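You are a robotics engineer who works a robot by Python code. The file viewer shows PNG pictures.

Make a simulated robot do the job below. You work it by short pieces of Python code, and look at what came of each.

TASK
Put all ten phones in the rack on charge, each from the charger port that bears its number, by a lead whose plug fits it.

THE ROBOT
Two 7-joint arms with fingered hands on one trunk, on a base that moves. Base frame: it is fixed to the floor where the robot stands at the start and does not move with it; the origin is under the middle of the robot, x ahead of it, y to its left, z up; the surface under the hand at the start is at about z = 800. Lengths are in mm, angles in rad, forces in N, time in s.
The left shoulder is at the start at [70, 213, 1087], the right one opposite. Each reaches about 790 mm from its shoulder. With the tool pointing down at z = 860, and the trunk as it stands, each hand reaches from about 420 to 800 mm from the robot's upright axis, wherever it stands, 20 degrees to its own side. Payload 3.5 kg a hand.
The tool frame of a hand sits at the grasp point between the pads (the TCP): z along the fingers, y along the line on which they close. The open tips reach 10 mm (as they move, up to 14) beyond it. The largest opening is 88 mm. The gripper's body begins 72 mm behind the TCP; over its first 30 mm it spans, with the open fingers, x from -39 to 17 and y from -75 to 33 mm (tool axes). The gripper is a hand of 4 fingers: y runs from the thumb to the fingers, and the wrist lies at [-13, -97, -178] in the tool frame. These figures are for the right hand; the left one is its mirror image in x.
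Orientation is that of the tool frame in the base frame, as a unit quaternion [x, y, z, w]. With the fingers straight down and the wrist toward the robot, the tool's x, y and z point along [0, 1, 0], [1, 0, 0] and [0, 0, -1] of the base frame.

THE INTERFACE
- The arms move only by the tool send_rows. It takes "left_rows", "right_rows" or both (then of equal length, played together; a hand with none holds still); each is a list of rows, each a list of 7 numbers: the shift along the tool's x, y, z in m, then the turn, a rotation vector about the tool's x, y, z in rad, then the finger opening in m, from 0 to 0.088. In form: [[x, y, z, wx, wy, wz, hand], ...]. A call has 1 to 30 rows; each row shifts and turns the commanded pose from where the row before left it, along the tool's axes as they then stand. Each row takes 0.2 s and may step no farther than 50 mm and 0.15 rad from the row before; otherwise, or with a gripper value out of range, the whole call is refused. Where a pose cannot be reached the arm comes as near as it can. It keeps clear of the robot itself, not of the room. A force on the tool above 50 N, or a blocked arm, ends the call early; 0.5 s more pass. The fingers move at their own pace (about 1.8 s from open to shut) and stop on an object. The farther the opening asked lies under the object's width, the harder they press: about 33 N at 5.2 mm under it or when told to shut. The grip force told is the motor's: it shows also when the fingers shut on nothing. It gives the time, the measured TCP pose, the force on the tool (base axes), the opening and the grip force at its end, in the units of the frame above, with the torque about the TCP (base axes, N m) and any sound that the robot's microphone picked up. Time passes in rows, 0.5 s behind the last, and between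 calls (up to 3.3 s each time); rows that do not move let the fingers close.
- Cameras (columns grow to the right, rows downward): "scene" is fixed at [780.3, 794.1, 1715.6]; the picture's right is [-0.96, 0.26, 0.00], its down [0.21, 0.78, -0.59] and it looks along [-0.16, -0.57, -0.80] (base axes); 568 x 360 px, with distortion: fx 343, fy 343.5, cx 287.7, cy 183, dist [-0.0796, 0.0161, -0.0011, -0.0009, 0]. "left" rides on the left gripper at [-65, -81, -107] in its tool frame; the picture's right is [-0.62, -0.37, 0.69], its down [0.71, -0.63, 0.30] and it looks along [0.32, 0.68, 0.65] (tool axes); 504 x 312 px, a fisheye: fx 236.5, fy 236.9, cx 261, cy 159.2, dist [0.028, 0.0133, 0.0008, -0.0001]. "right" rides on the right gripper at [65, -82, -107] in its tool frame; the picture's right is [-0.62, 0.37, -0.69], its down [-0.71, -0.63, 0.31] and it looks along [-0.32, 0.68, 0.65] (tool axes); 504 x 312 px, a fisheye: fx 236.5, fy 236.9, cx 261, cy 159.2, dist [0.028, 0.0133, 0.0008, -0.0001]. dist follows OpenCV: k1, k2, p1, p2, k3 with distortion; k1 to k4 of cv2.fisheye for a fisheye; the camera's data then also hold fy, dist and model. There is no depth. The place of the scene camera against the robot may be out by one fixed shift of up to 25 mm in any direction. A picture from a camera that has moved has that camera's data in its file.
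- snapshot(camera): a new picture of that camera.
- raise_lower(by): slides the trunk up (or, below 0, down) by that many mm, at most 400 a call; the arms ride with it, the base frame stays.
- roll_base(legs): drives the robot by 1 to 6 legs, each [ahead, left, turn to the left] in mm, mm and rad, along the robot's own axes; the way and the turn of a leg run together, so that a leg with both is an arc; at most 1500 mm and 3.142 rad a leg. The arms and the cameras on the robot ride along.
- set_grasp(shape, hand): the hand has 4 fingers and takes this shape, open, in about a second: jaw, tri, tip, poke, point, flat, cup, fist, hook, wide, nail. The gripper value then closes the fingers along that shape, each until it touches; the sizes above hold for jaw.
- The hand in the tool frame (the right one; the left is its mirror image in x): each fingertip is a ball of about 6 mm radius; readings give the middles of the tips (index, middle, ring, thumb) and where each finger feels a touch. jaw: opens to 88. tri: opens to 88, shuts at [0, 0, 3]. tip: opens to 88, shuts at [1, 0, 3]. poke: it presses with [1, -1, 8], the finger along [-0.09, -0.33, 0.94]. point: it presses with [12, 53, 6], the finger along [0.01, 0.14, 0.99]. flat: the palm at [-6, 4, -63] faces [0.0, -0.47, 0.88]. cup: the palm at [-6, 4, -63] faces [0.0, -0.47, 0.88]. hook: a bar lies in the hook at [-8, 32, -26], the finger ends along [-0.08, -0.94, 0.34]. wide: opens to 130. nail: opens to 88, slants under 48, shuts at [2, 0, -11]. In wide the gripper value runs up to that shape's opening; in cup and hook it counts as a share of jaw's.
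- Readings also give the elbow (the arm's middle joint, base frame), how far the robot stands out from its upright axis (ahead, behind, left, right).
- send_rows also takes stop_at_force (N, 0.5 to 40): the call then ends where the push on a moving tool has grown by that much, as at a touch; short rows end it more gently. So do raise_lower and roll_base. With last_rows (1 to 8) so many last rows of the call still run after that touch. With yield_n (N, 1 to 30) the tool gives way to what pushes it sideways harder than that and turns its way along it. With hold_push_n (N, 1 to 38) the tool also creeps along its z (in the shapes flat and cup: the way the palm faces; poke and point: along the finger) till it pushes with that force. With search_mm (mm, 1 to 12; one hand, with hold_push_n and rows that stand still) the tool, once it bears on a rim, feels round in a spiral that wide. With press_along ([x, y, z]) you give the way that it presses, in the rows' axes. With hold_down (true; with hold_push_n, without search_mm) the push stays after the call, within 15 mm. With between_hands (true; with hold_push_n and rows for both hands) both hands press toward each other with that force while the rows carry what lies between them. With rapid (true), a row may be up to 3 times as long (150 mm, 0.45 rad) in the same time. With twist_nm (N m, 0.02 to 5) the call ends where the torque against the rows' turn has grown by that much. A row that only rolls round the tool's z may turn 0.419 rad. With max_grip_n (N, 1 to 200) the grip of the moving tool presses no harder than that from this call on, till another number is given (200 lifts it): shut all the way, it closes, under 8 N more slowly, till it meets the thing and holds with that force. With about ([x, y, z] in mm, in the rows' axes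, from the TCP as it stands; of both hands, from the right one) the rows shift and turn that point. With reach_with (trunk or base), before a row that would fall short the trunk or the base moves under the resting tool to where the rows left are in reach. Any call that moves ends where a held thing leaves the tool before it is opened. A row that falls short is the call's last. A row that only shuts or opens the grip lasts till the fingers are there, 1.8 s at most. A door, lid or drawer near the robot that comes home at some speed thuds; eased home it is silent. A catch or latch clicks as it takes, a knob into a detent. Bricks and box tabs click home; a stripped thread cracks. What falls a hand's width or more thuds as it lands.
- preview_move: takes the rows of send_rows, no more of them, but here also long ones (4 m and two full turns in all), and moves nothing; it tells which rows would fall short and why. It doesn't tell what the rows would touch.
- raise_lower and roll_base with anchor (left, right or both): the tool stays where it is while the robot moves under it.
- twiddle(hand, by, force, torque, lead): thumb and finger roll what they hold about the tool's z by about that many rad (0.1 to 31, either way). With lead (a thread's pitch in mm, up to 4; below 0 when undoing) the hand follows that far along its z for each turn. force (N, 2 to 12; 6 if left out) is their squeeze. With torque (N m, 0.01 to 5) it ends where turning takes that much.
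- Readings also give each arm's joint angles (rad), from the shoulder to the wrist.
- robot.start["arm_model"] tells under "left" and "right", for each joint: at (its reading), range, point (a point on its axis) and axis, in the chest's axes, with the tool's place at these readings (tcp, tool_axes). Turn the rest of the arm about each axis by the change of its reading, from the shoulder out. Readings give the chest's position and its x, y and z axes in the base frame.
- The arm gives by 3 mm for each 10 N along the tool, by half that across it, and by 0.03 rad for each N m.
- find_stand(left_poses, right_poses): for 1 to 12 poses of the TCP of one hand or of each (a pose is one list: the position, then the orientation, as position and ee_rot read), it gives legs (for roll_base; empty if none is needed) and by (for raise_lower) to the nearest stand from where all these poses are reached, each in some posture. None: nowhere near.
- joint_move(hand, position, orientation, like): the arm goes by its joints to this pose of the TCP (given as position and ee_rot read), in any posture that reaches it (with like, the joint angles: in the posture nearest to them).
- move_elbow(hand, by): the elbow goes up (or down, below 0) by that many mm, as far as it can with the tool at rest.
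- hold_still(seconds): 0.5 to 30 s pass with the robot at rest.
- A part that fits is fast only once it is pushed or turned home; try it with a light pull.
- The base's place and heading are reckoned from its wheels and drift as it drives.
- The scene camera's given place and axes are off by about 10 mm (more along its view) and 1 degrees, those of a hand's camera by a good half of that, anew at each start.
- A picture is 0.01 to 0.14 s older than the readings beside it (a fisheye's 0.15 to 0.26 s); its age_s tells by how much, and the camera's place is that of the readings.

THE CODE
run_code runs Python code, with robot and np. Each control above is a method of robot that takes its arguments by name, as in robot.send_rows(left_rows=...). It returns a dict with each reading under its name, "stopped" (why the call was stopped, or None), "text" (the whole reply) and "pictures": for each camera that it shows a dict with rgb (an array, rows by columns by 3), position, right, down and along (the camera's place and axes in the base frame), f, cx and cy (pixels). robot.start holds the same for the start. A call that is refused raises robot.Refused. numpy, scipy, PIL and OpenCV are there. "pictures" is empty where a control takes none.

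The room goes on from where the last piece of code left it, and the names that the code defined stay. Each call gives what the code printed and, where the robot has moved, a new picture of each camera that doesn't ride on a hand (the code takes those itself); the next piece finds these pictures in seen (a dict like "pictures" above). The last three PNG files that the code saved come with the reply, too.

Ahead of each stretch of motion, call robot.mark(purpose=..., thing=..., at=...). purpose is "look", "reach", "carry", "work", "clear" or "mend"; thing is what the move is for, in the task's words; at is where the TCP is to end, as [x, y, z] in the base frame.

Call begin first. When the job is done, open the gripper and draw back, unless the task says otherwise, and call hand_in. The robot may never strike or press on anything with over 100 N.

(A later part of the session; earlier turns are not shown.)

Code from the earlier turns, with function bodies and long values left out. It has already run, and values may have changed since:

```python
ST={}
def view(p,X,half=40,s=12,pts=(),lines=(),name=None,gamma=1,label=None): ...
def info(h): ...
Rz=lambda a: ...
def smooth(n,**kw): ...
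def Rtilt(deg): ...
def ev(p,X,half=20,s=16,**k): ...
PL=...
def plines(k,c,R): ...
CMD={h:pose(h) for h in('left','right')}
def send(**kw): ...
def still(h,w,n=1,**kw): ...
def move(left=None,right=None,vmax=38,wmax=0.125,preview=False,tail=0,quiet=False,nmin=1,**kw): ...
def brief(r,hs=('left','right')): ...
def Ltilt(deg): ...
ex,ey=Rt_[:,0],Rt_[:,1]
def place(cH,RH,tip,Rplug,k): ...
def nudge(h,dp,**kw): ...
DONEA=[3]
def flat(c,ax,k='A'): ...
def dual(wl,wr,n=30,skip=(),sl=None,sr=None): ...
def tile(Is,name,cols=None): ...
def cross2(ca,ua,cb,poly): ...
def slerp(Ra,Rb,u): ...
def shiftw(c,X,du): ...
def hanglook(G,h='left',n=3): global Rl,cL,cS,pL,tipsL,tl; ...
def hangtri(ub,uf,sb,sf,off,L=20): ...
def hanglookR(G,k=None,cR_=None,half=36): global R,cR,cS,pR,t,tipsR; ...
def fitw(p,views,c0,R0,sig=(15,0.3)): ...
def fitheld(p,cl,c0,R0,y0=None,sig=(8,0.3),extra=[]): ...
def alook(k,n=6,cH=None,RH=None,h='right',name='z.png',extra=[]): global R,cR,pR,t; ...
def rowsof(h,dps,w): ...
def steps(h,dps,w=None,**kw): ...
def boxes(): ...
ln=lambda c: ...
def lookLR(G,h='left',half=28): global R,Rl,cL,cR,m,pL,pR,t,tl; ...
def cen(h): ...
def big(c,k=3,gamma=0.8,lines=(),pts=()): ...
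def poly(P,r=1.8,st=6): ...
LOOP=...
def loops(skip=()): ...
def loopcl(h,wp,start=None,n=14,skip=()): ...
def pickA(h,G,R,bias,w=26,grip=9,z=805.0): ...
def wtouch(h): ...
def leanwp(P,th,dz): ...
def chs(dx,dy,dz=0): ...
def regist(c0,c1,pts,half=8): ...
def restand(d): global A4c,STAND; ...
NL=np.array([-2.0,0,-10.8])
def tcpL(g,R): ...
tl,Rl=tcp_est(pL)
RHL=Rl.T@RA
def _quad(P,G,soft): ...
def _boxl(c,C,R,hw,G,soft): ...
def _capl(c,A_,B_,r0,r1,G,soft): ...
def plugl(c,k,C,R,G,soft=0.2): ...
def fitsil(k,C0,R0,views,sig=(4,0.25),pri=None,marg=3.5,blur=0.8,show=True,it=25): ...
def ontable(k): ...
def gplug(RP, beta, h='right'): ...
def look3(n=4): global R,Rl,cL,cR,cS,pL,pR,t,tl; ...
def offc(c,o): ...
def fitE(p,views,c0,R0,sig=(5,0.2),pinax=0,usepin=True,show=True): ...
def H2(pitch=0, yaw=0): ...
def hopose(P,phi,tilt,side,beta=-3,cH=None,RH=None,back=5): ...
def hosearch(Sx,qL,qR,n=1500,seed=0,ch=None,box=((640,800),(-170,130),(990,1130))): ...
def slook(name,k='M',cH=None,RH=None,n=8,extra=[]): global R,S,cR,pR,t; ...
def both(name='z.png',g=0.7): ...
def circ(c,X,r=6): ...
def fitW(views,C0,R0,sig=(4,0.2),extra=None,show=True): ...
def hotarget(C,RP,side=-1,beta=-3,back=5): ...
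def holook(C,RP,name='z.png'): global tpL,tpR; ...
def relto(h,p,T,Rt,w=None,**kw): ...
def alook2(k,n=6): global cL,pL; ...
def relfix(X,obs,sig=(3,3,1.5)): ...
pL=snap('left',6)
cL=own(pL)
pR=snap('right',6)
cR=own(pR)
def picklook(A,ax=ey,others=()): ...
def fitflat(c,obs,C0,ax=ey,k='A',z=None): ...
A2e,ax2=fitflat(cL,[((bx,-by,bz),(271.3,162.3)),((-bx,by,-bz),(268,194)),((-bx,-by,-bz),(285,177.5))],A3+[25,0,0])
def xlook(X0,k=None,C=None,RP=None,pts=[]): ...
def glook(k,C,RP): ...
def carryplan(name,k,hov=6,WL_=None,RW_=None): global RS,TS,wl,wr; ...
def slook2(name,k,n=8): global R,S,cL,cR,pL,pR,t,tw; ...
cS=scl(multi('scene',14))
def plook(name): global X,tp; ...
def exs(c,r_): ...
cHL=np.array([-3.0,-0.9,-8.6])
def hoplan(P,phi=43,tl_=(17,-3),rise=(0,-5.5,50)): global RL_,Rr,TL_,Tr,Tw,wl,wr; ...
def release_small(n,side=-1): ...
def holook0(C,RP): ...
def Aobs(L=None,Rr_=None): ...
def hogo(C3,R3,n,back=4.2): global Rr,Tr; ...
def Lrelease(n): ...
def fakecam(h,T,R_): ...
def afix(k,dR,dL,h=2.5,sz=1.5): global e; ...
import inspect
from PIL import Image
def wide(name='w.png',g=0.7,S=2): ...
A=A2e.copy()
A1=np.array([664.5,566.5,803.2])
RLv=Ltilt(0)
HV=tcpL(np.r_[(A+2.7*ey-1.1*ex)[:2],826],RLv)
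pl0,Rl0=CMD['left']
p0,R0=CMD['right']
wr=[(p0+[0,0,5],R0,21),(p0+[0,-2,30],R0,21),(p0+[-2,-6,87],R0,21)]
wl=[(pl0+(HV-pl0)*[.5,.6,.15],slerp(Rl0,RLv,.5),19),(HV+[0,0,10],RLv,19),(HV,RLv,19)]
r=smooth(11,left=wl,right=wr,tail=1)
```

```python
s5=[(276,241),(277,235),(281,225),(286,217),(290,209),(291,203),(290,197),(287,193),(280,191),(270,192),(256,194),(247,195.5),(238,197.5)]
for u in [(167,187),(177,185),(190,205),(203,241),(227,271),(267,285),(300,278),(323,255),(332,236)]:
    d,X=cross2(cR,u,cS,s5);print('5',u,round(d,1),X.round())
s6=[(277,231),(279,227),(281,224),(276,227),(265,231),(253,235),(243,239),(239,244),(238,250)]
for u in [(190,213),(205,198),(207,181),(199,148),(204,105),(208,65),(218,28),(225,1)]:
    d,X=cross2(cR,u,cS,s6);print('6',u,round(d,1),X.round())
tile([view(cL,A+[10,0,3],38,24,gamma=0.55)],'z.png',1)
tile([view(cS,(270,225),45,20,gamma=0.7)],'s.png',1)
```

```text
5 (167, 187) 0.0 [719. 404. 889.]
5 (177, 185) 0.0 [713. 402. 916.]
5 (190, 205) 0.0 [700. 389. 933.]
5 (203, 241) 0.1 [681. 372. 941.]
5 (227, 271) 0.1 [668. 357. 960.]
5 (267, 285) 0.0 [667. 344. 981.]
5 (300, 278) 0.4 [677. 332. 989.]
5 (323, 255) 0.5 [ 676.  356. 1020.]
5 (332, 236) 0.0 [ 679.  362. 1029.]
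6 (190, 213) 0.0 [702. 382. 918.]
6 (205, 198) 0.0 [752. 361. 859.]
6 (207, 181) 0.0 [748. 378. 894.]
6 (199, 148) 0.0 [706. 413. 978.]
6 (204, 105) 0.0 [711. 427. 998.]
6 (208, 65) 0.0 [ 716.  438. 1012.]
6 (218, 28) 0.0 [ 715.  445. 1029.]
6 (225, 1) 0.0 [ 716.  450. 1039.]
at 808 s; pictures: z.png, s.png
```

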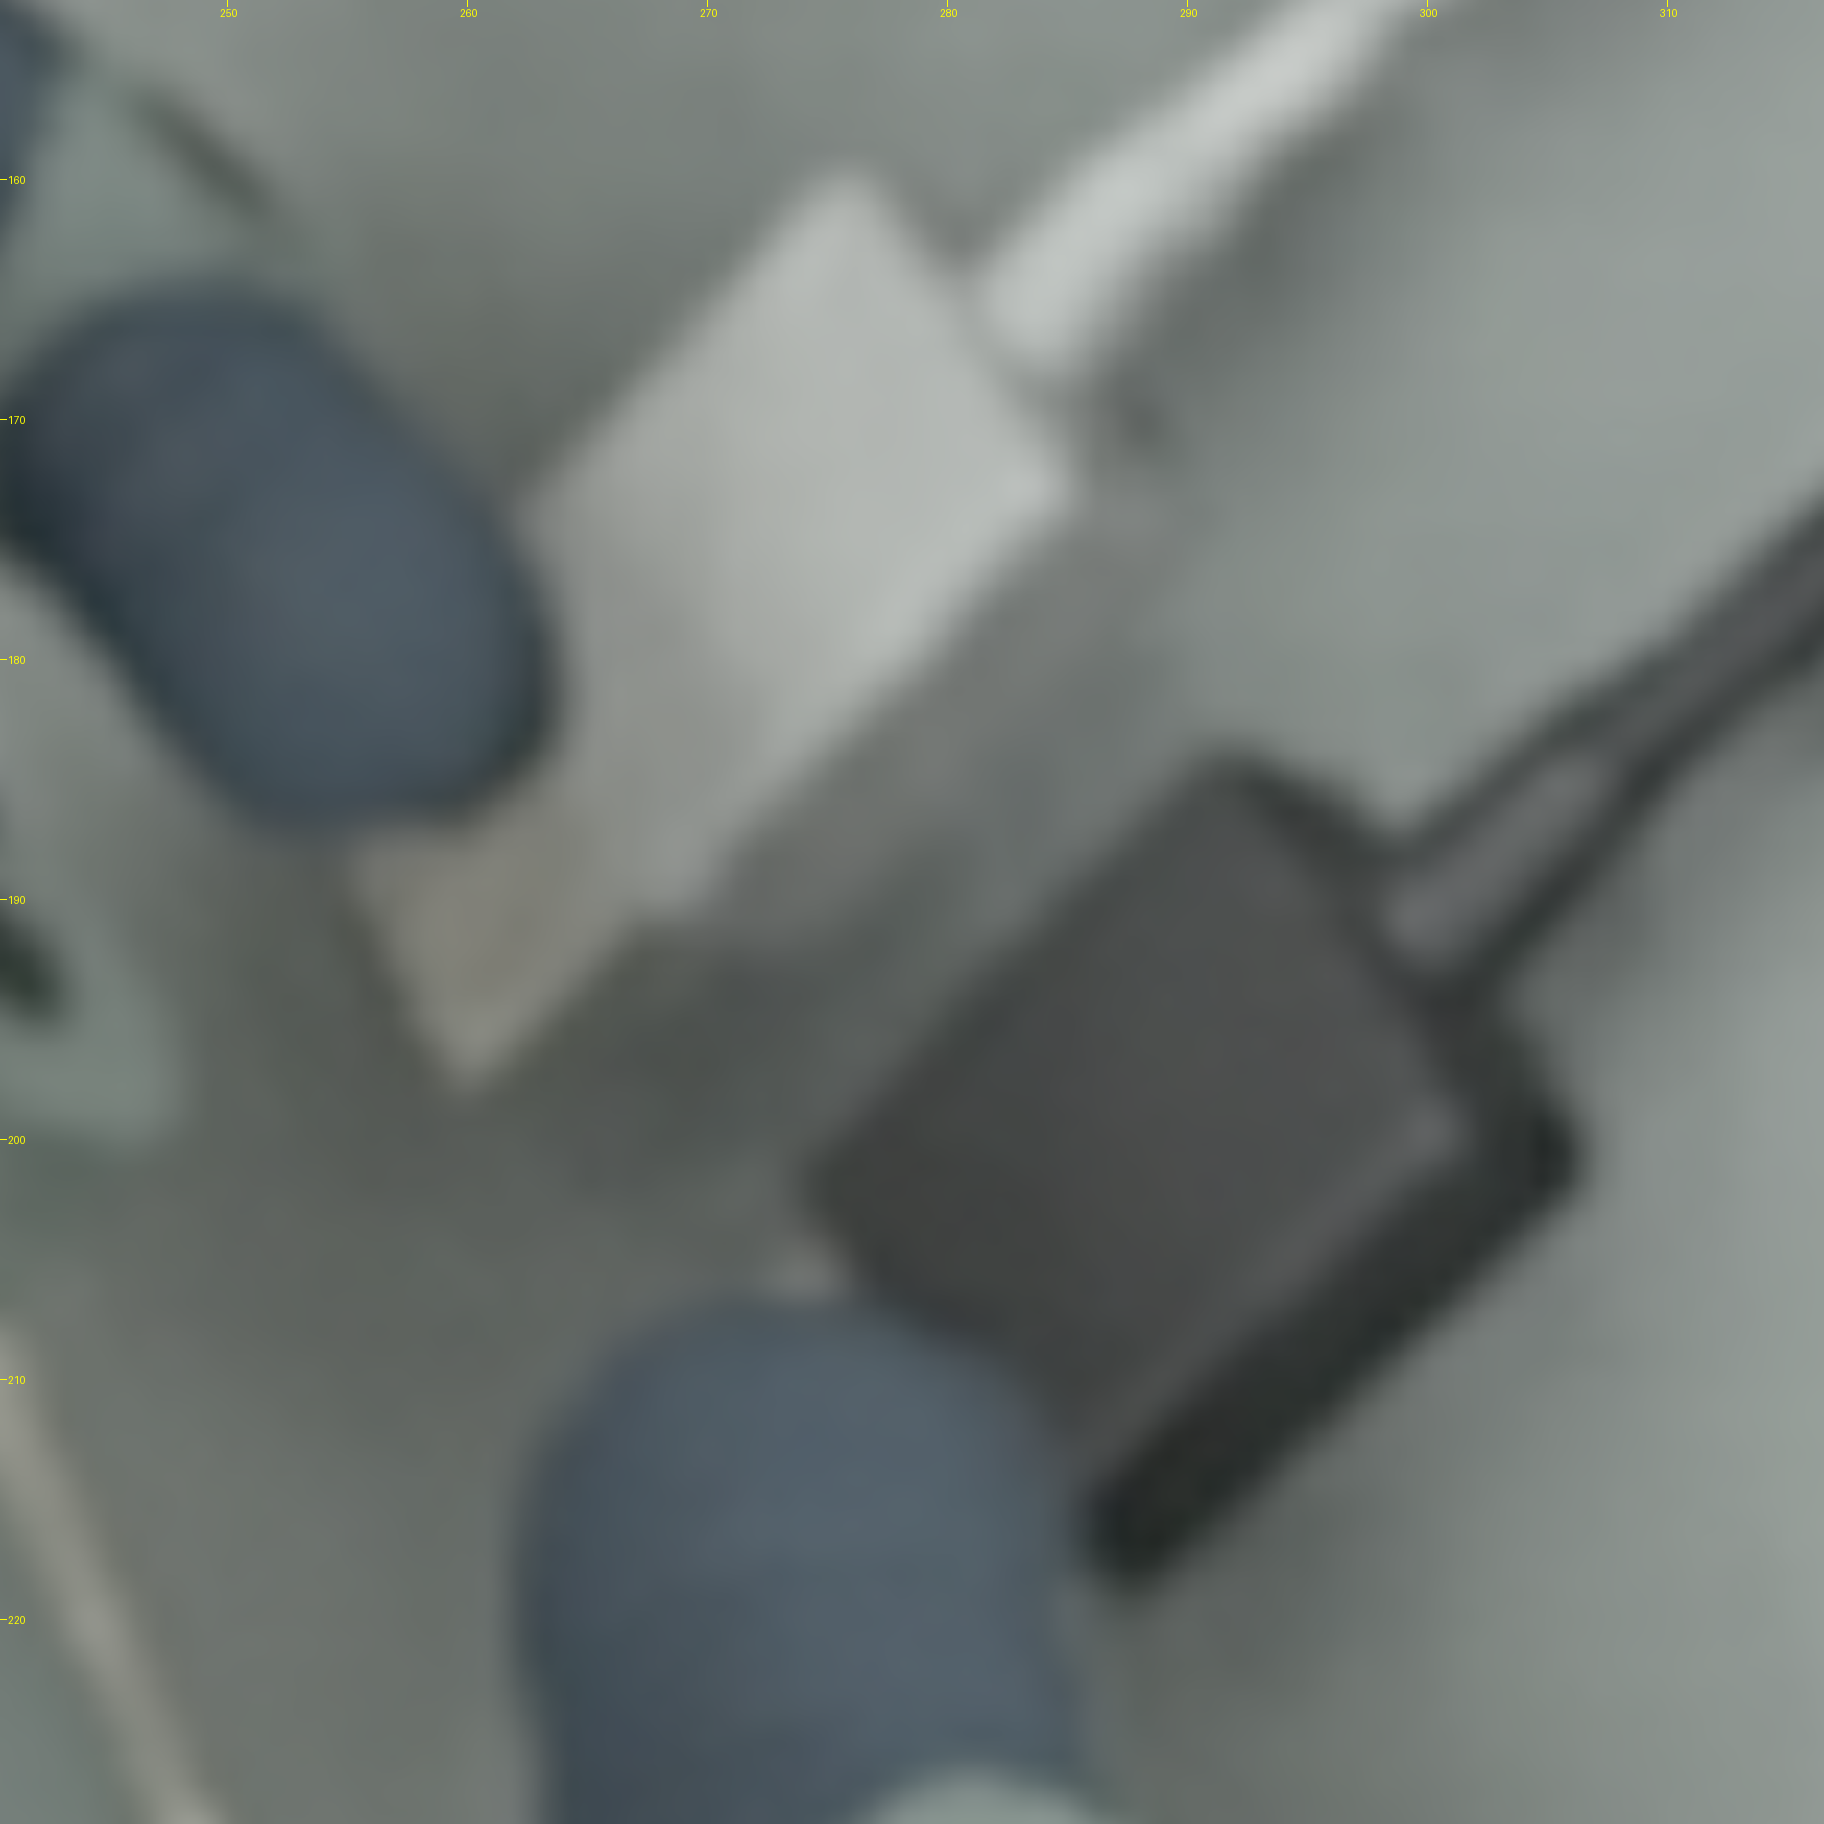

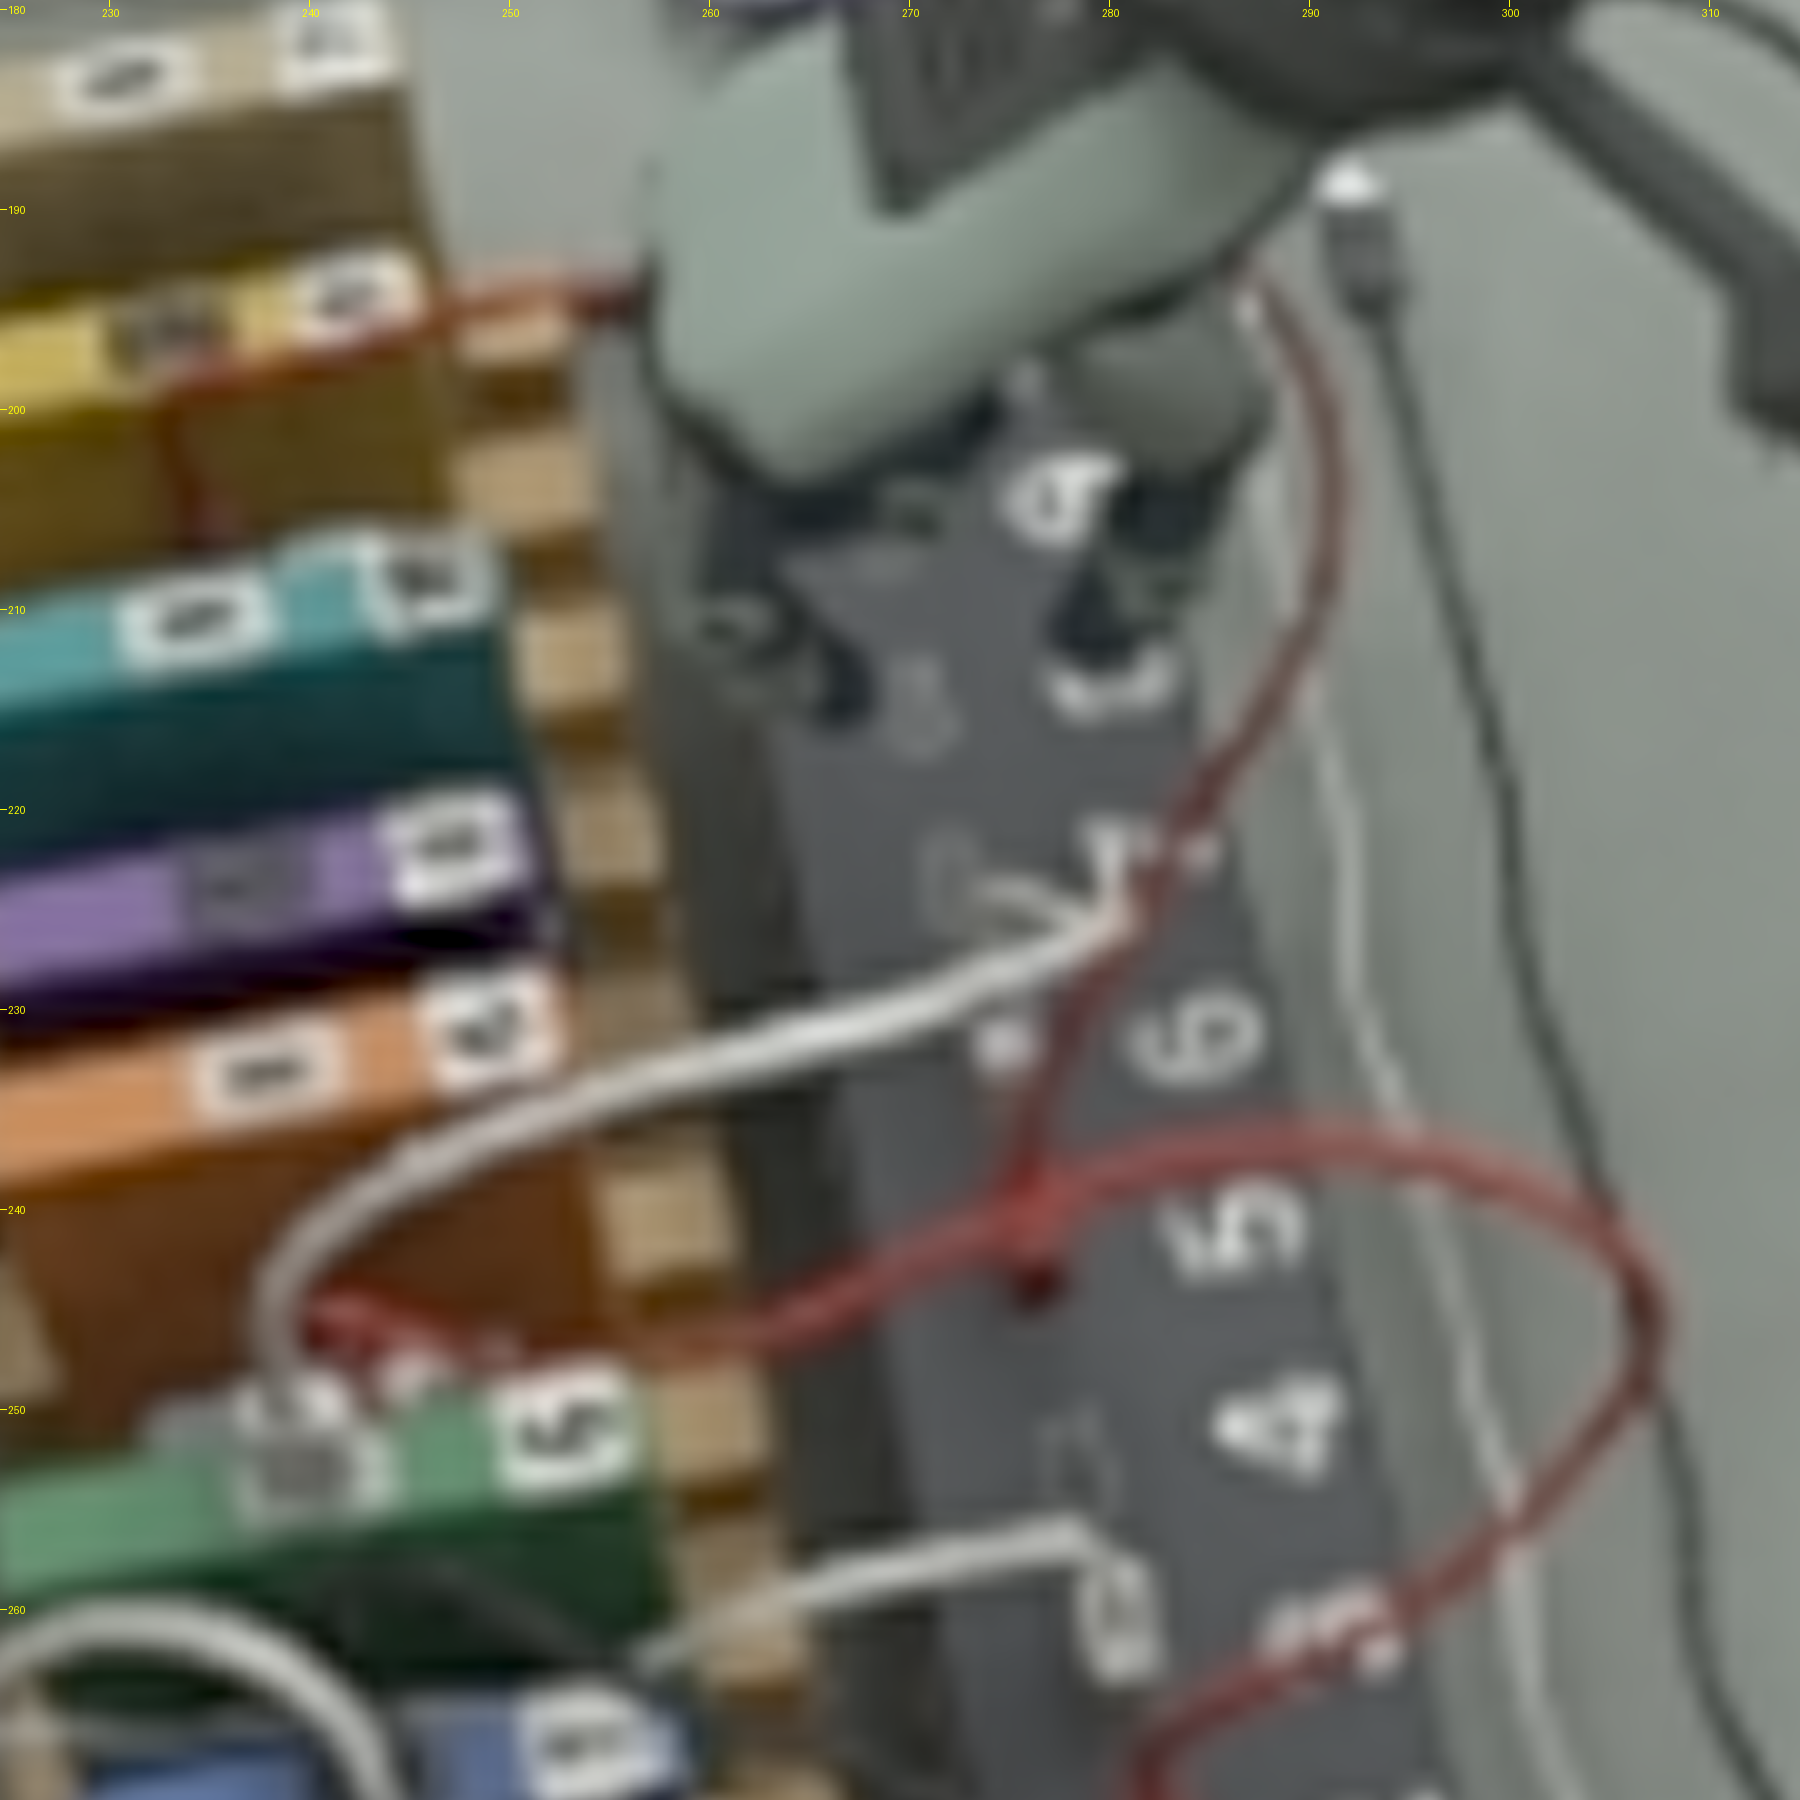

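```python
LOOP[6]=[(719,374,885),(720,380,912),(712,395,945),(706,413,978),(711,427,998),(716,445,1030),(735,458,1060),(770,465,1062),(800,463,1035),(813,461,1000)]
LOOP[5]=[(719,404,889),(713,402,916),(700,389,933),(681,372,941),(668,357,960),(667,344,981),(677,332,989),(700,325,1000),(750,325,1000),(785,320,990),(806,311,976),(808,310,958)]
ax_,ay_,az_=PL['A']['b']
A2f,ax2=fitflat(cL,Aobs({'+b+':(291,183.2),'-b+':(301.5,200),'+f+':(273,201.3),'-b-':(307.2,201.3),'-f-':(287.7,219.9)}),A)
A1f,ax1=fitflat(cL,Aobs({'+b+':(276,158.5),'-b+':(285.3,172.5),'-f+':(267.5,190.8),'-t+':(260,198)}),A1)
print(CMD['left'][0],tl,[ (tl+Rl@np.array(ST['left_fingertips'][i])).round(1) for i in (0,3)])
```

```text
C [638.2 567.5 803.2] yaw -0.2 res [-0.1  0.2 -0.3 -0.2  0.   0.  -0.   0.5  0.5 -0.6]
C [663.5 566.1 803.2] yaw 0.3 res [-0.   0.7 -0.5  0.1  0.4 -0.3  0.4 -0.4]
[637.64 573.17 815.2 ] [639.99 573.27 814.57] [array([655.8, 571. , 825.2]), array([623.3, 572.5, 824.7])]
at 808 s; pictures: none, as the robot has not moved
```

```python
robot.mark(purpose='reach',thing='large plug of the lead for phone 4',at=[615,572,799])
pl0,Rl0=CMD['left'];ix=tl+Rl@np.array(ST['left_fingertips'][0]);d=np.r_[(A2f+14.3*ex+2.7*ey)[:2],812.3]-ix;print(d)
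p1=pl0+d
R7=Rz(np.radians(6))@RLv
r=move(left=[(p1+[0,0,5],RLv,19),(p1,RLv,19)],nmin=3,quiet=True)
r=move(left=[(p1-4*ex+[0,0,-1.5],RLv,19),(p1-10*ex+[0,-.5,-3],slerp(RLv,R7,.4),19),(p1-22*ex+[0,-1.5,-3],R7,19)],nmin=6,tail=1);info('left')
look3();picklook(A2f-21*ex,Rz(np.radians(7))@ey,others=[A1f])
```

```text
[ -3.19  -1.3  -12.89]
t 810.4 stopped=None
 left p=[612.9, 568.8, 800.4] F=[0.9, 0.4, 0.6] w=19.1 g=0.2 q=[1.66 0.2  1.   1.78 1.04 0.68 0.06]
  err left [ 0.4 -2.4  1.1] [-0.4 -0.3  0.1]
  tips [[-2.6, 16.1, -10.7], [-1.5, -16.6, -10.1]] mid [612.7 566.8 810.8] touch None
tips [array([628.9, 567.8, 809.7]), array([596.2, 566.6, 809. ])]
at 810 s; pictures: scene, z.png
```

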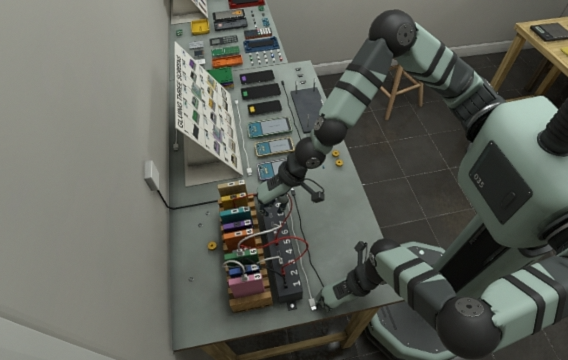

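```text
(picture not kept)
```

```python
A2g,ax2=fitflat(cL,Aobs({'+b+':(270,173.6),'-b+':(281,187.3),'-b-':(288.5,189.5),'+t+':(247.3,208.3),'-t+':(255.5,221)}),A2f-21*ex,Rz(np.radians(8))@ey)
tp=[tl+Rl@np.array(ST['left_fingertips'][i]) for i in(0,3)];m=(tp[0]+tp[1])/2
C_,R_=flat(A2g,ax2);print('pinch in plug',(R_.T@(m-C_)).round(1),np.degrees(np.arctan2(-ax2[0],ax2[1])),np.degrees(np.arctan2(Rl[1,1],Rl[0,1])))
tile([view(cL,A2g,36,24,gamma=0.55,lines=plines('A',C_,R_)+[circ(cL,x) for x in tp])],'z.png',1)
```

```text
C [616.2 565.2 803.2] yaw 8.0 res [-0.9  0.4  0.2  0.2 -0.3  0.6  0.8 -0.2  0.6 -1. ]
pinch in plug [-3.   2.8  6.2] 13.784900669037247 3.9095675029139496
at 810 s; pictures: z.png
```

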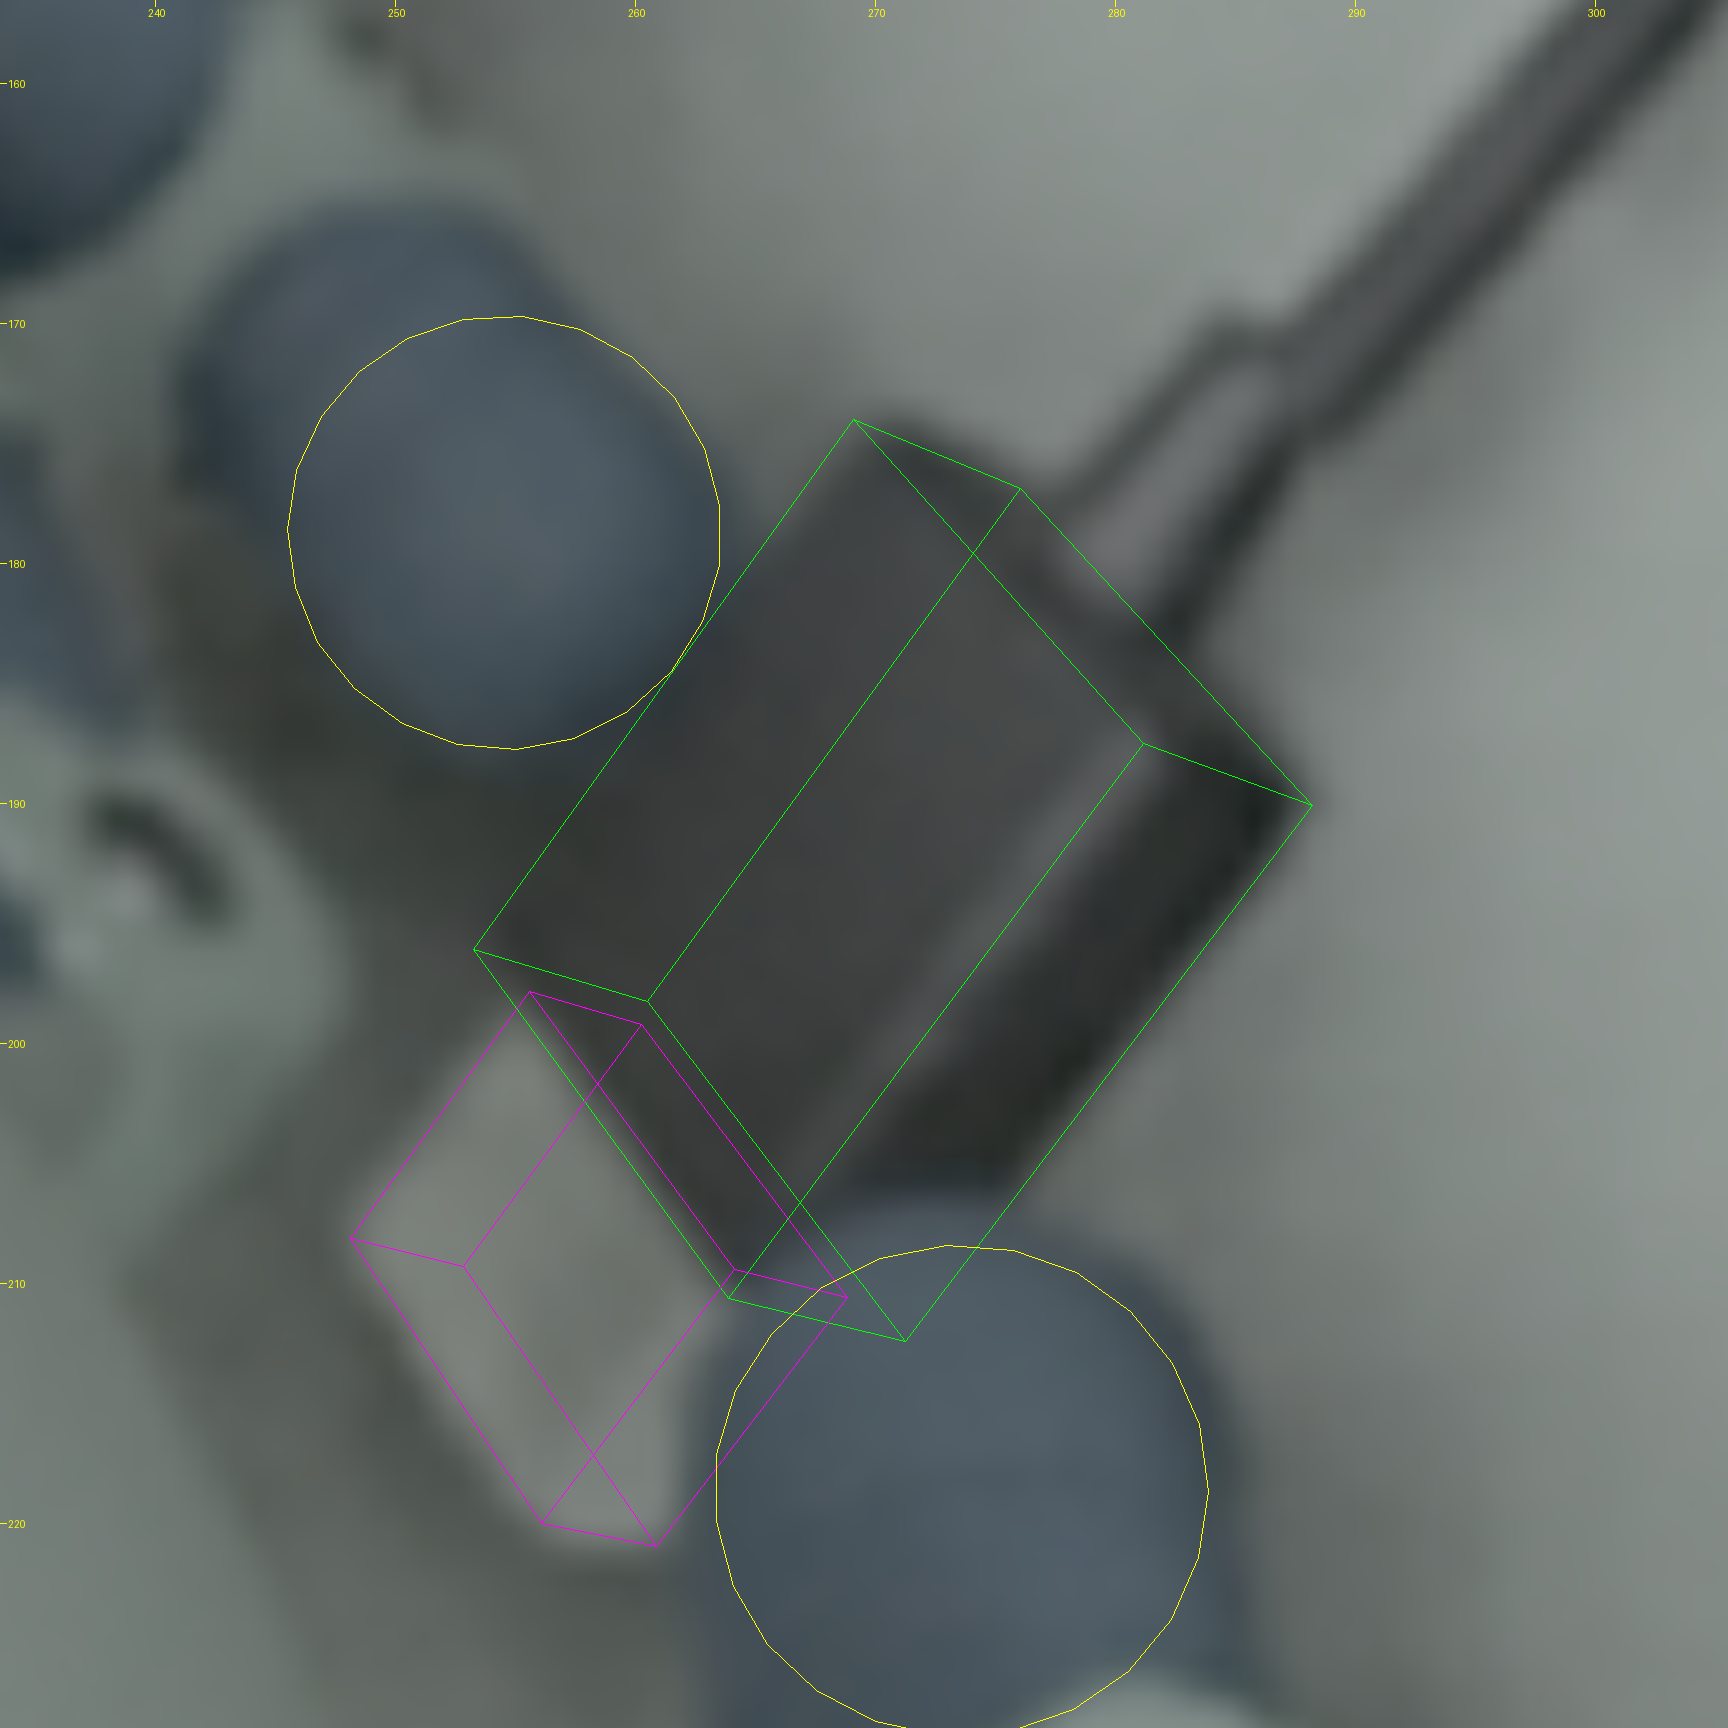

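```python
pl0,Rl0=CMD['left'];Rn=Rz(np.radians(9))@Rl0
g=C_+R_[:,1]*3.2-R_[:,0]*0.4;d=np.r_[(g-m)[:2],0]
pin=pl0+Rl0@NL+d
r=move(left=(tcpL(pin+[0,0,-1.5],Rn),Rn,19),nmin=2,quiet=True)
r=nudge('left',[0,0,-7],stop_at_force=2.5);info('left');print(r['left_position'])
```

```text
t 812.1 stopped=stopped in row 1 (left hand): the force on the tool changed by as much as was asked; the commanded pose now lies on the row's line, as far along as the tool got
 left p=[616.6, 570.9, 794.0] F=[-0.7, 0.0, 0.1] w=20.3 g=0.0 q=[1.62 0.13 1.02 1.7  1.18 0.65 0.26]
   touch [[-5.2, 12.8, -5.5], None, None, None]
  err left [ 2.  -1.3  3.2] [-0.1 -0.1 -0. ]
  tips [[-1.7, 16.2, -10.4], [-2.4, -17.4, -12.5]] mid [616.4 568.8 805.5] touch [[-5.2, 12.8, -5.5], None, None, None]
[616.6, 570.9, 794.0]
at 812 s; pictures: scene
```

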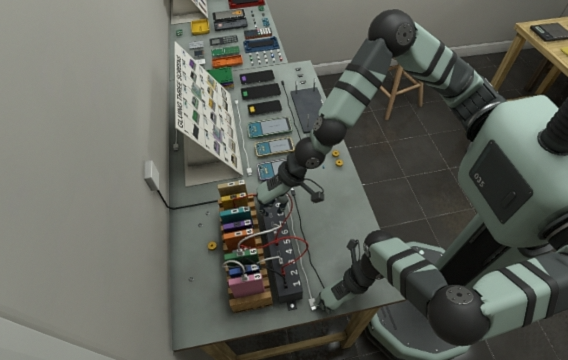

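```python
r=still('left',0,5,hold_push_n=3,max_grip_n=6);brief(r,['left']);info('left')
if r['left_width']>8:
    robot.mark(purpose='carry',thing='lead for phone 4',at=[616,568,820])
    r=steps('left',[[0,0,4],[0,0,8],[0,-1,8],[0,0,0]],0,max_grip_n=7)
look3();tile([view(cL,(262,195),40,20,gamma=0.55)],'z.png',1)
```

```text
t 814.4 stopped=None
 left p=[616.7, 571.4, 794.9] F=[0.24, 0.76, 3.46] w=12.5 g=6.0 q=[1.62 0.13 1.02 1.7  1.17 0.65 0.26]
   touch [[-2.0, 8.2, -7.2], None, None, [-2.0, -7.8, -9.7]]
  tips [[-2.0, 11.9, -10.2], [-1.9, -12.7, -12.0]] mid [616.7 569.5 806. ] touch [[-2.0, 8.2, -7.2], None, None, [-2.0, -7.8, -9.7]]
t 815.4 stopped=None
 left p=[615.4, 568.9, 813.8] F=[0.6, -0.7, -0.4] w=11.4 g=7.0 q=[1.67 0.13 1.04 1.74 1.22 0.62 0.29]
   touch [[-1.4, 8.3, -8.5], None, None, [-2.2, -8.2, -10.7]]
  tips [[-1.7, 10.9, -10.1], [-1.9, -12.7, -12.0]] mid [614.9 567.  824.9] touch [[-1.4, 8.3, -8.5], None, None, [-2.2, -8.2, -10.7]]
at 815 s; pictures: scene, z.png
```

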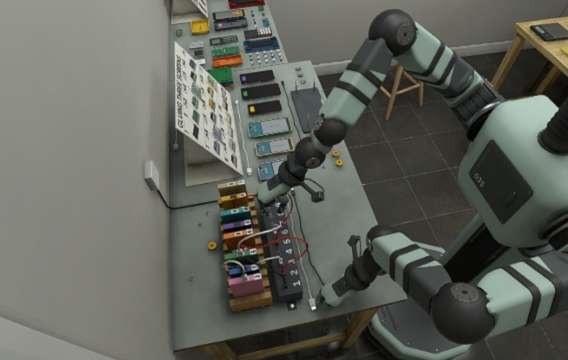

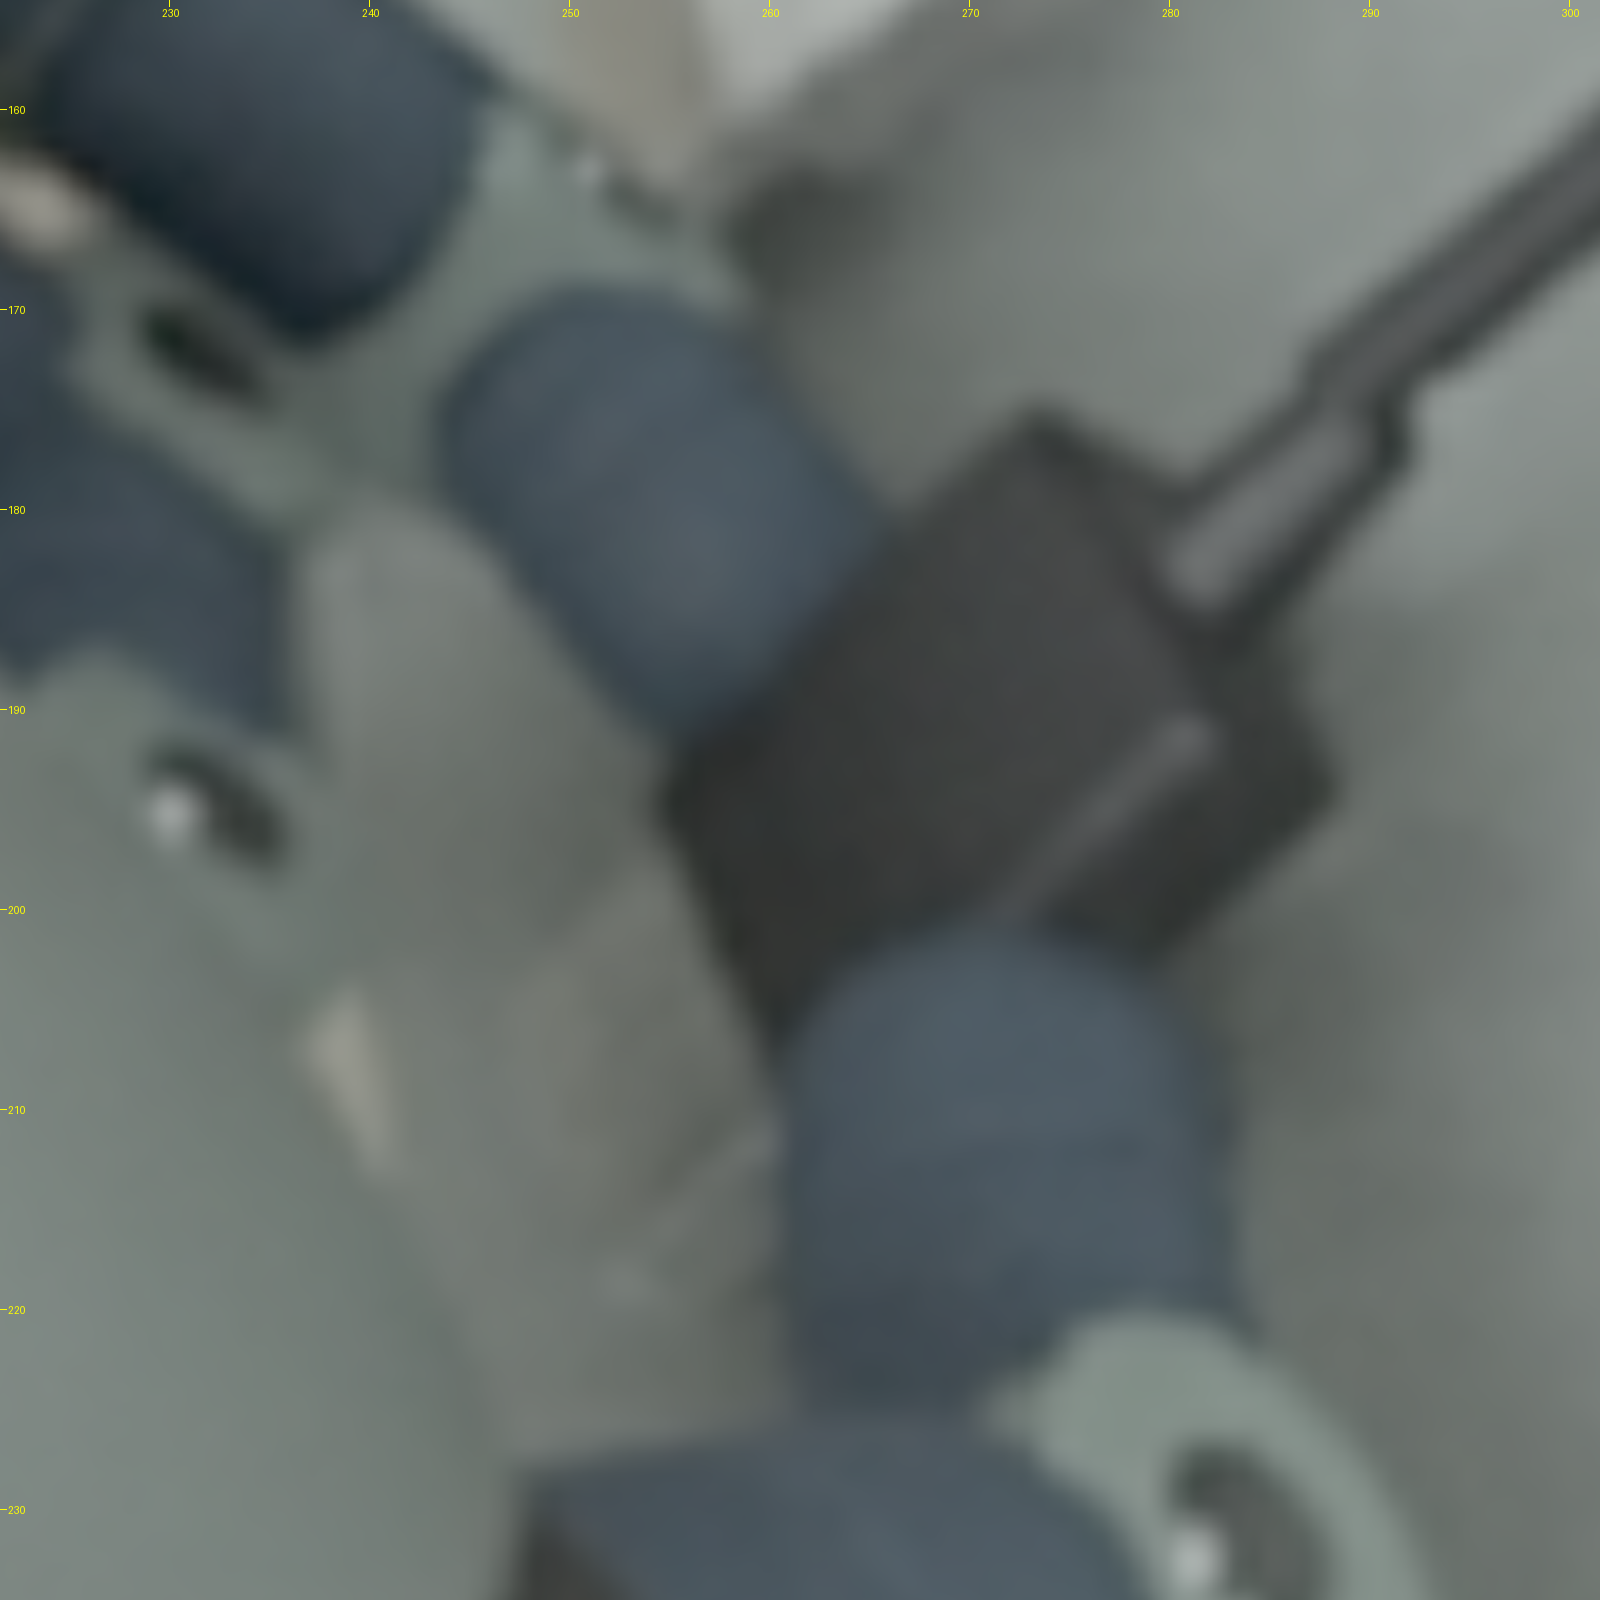

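```python
print(cHL,RHL)
cHL2,RHL2=fitE(pL,[(cL,0.3,Aobs({'+b+':(273.5,174.2),'-b+':(282,191),'-b-':(288.8,194),'+f+':(254,194.5)}))],cHL,RHL)
for k,v in list(globals().items()):
    if isinstance(v,np.ndarray) and v.shape==(3,3) and k[0]=='R' and abs(v[0,1]-1)<0.1: print(k,np.degrees(np.arctan2(-v[1,2],-v[2,2])).round(1),v[:,2].round(2))
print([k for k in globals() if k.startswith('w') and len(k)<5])
```

```text
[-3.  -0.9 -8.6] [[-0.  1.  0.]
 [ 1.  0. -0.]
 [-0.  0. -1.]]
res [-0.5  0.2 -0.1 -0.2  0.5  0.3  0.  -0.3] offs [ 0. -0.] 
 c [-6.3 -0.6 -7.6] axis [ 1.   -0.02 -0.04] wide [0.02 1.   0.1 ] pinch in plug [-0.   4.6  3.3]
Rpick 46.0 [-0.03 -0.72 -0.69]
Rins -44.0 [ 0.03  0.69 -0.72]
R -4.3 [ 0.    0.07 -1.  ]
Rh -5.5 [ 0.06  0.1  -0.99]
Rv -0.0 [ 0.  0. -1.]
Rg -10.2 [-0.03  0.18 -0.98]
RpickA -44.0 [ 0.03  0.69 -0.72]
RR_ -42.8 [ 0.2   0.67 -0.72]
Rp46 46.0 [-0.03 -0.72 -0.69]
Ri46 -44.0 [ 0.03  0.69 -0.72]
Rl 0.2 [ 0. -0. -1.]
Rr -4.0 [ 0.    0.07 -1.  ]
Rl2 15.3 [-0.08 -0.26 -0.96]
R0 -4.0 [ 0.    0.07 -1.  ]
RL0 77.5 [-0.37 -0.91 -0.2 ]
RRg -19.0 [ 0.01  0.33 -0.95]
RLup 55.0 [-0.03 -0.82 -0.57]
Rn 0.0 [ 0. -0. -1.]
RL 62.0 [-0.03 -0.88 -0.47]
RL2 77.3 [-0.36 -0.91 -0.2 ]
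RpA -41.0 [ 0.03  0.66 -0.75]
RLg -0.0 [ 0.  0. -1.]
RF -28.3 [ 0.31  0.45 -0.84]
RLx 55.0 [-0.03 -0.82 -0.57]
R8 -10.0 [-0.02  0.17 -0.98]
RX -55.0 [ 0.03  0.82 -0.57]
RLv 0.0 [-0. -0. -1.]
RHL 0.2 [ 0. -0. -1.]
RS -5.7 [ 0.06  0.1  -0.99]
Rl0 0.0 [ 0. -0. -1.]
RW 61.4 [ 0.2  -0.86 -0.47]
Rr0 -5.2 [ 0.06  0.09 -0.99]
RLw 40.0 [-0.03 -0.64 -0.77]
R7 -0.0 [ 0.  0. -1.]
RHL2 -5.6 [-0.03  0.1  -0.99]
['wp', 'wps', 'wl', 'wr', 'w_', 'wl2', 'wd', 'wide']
at 815 s; pictures: none, as the robot has not moved
```

```python
import linecache
print(holook.__code__.co_filename,wide.__code__.co_filename)
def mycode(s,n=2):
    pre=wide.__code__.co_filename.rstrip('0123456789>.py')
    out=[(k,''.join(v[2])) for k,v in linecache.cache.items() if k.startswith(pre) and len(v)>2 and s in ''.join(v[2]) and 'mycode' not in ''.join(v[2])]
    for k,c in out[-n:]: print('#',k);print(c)
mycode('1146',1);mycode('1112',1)
```

```text
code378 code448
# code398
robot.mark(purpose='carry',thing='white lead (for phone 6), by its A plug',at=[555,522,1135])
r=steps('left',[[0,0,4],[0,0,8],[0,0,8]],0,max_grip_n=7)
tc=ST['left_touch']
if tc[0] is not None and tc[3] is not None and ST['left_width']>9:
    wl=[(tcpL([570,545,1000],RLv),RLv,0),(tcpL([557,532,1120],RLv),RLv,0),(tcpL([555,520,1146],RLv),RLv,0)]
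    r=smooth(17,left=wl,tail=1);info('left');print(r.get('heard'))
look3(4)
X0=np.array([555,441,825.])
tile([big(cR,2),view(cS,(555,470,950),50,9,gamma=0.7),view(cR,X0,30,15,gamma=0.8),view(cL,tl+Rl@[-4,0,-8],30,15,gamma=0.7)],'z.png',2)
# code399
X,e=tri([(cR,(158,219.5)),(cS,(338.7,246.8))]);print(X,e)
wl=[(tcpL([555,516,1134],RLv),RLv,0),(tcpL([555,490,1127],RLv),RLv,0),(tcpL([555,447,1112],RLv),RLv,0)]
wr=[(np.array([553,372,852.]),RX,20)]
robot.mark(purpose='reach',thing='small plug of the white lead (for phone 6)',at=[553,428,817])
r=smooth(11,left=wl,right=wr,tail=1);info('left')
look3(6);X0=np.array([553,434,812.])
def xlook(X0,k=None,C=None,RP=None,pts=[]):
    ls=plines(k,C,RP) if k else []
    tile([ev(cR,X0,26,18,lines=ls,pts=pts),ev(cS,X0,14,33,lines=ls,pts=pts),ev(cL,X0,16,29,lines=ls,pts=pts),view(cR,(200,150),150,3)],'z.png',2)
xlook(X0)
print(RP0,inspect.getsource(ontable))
at 815 s; pictures: none, as the robot has not moved
```

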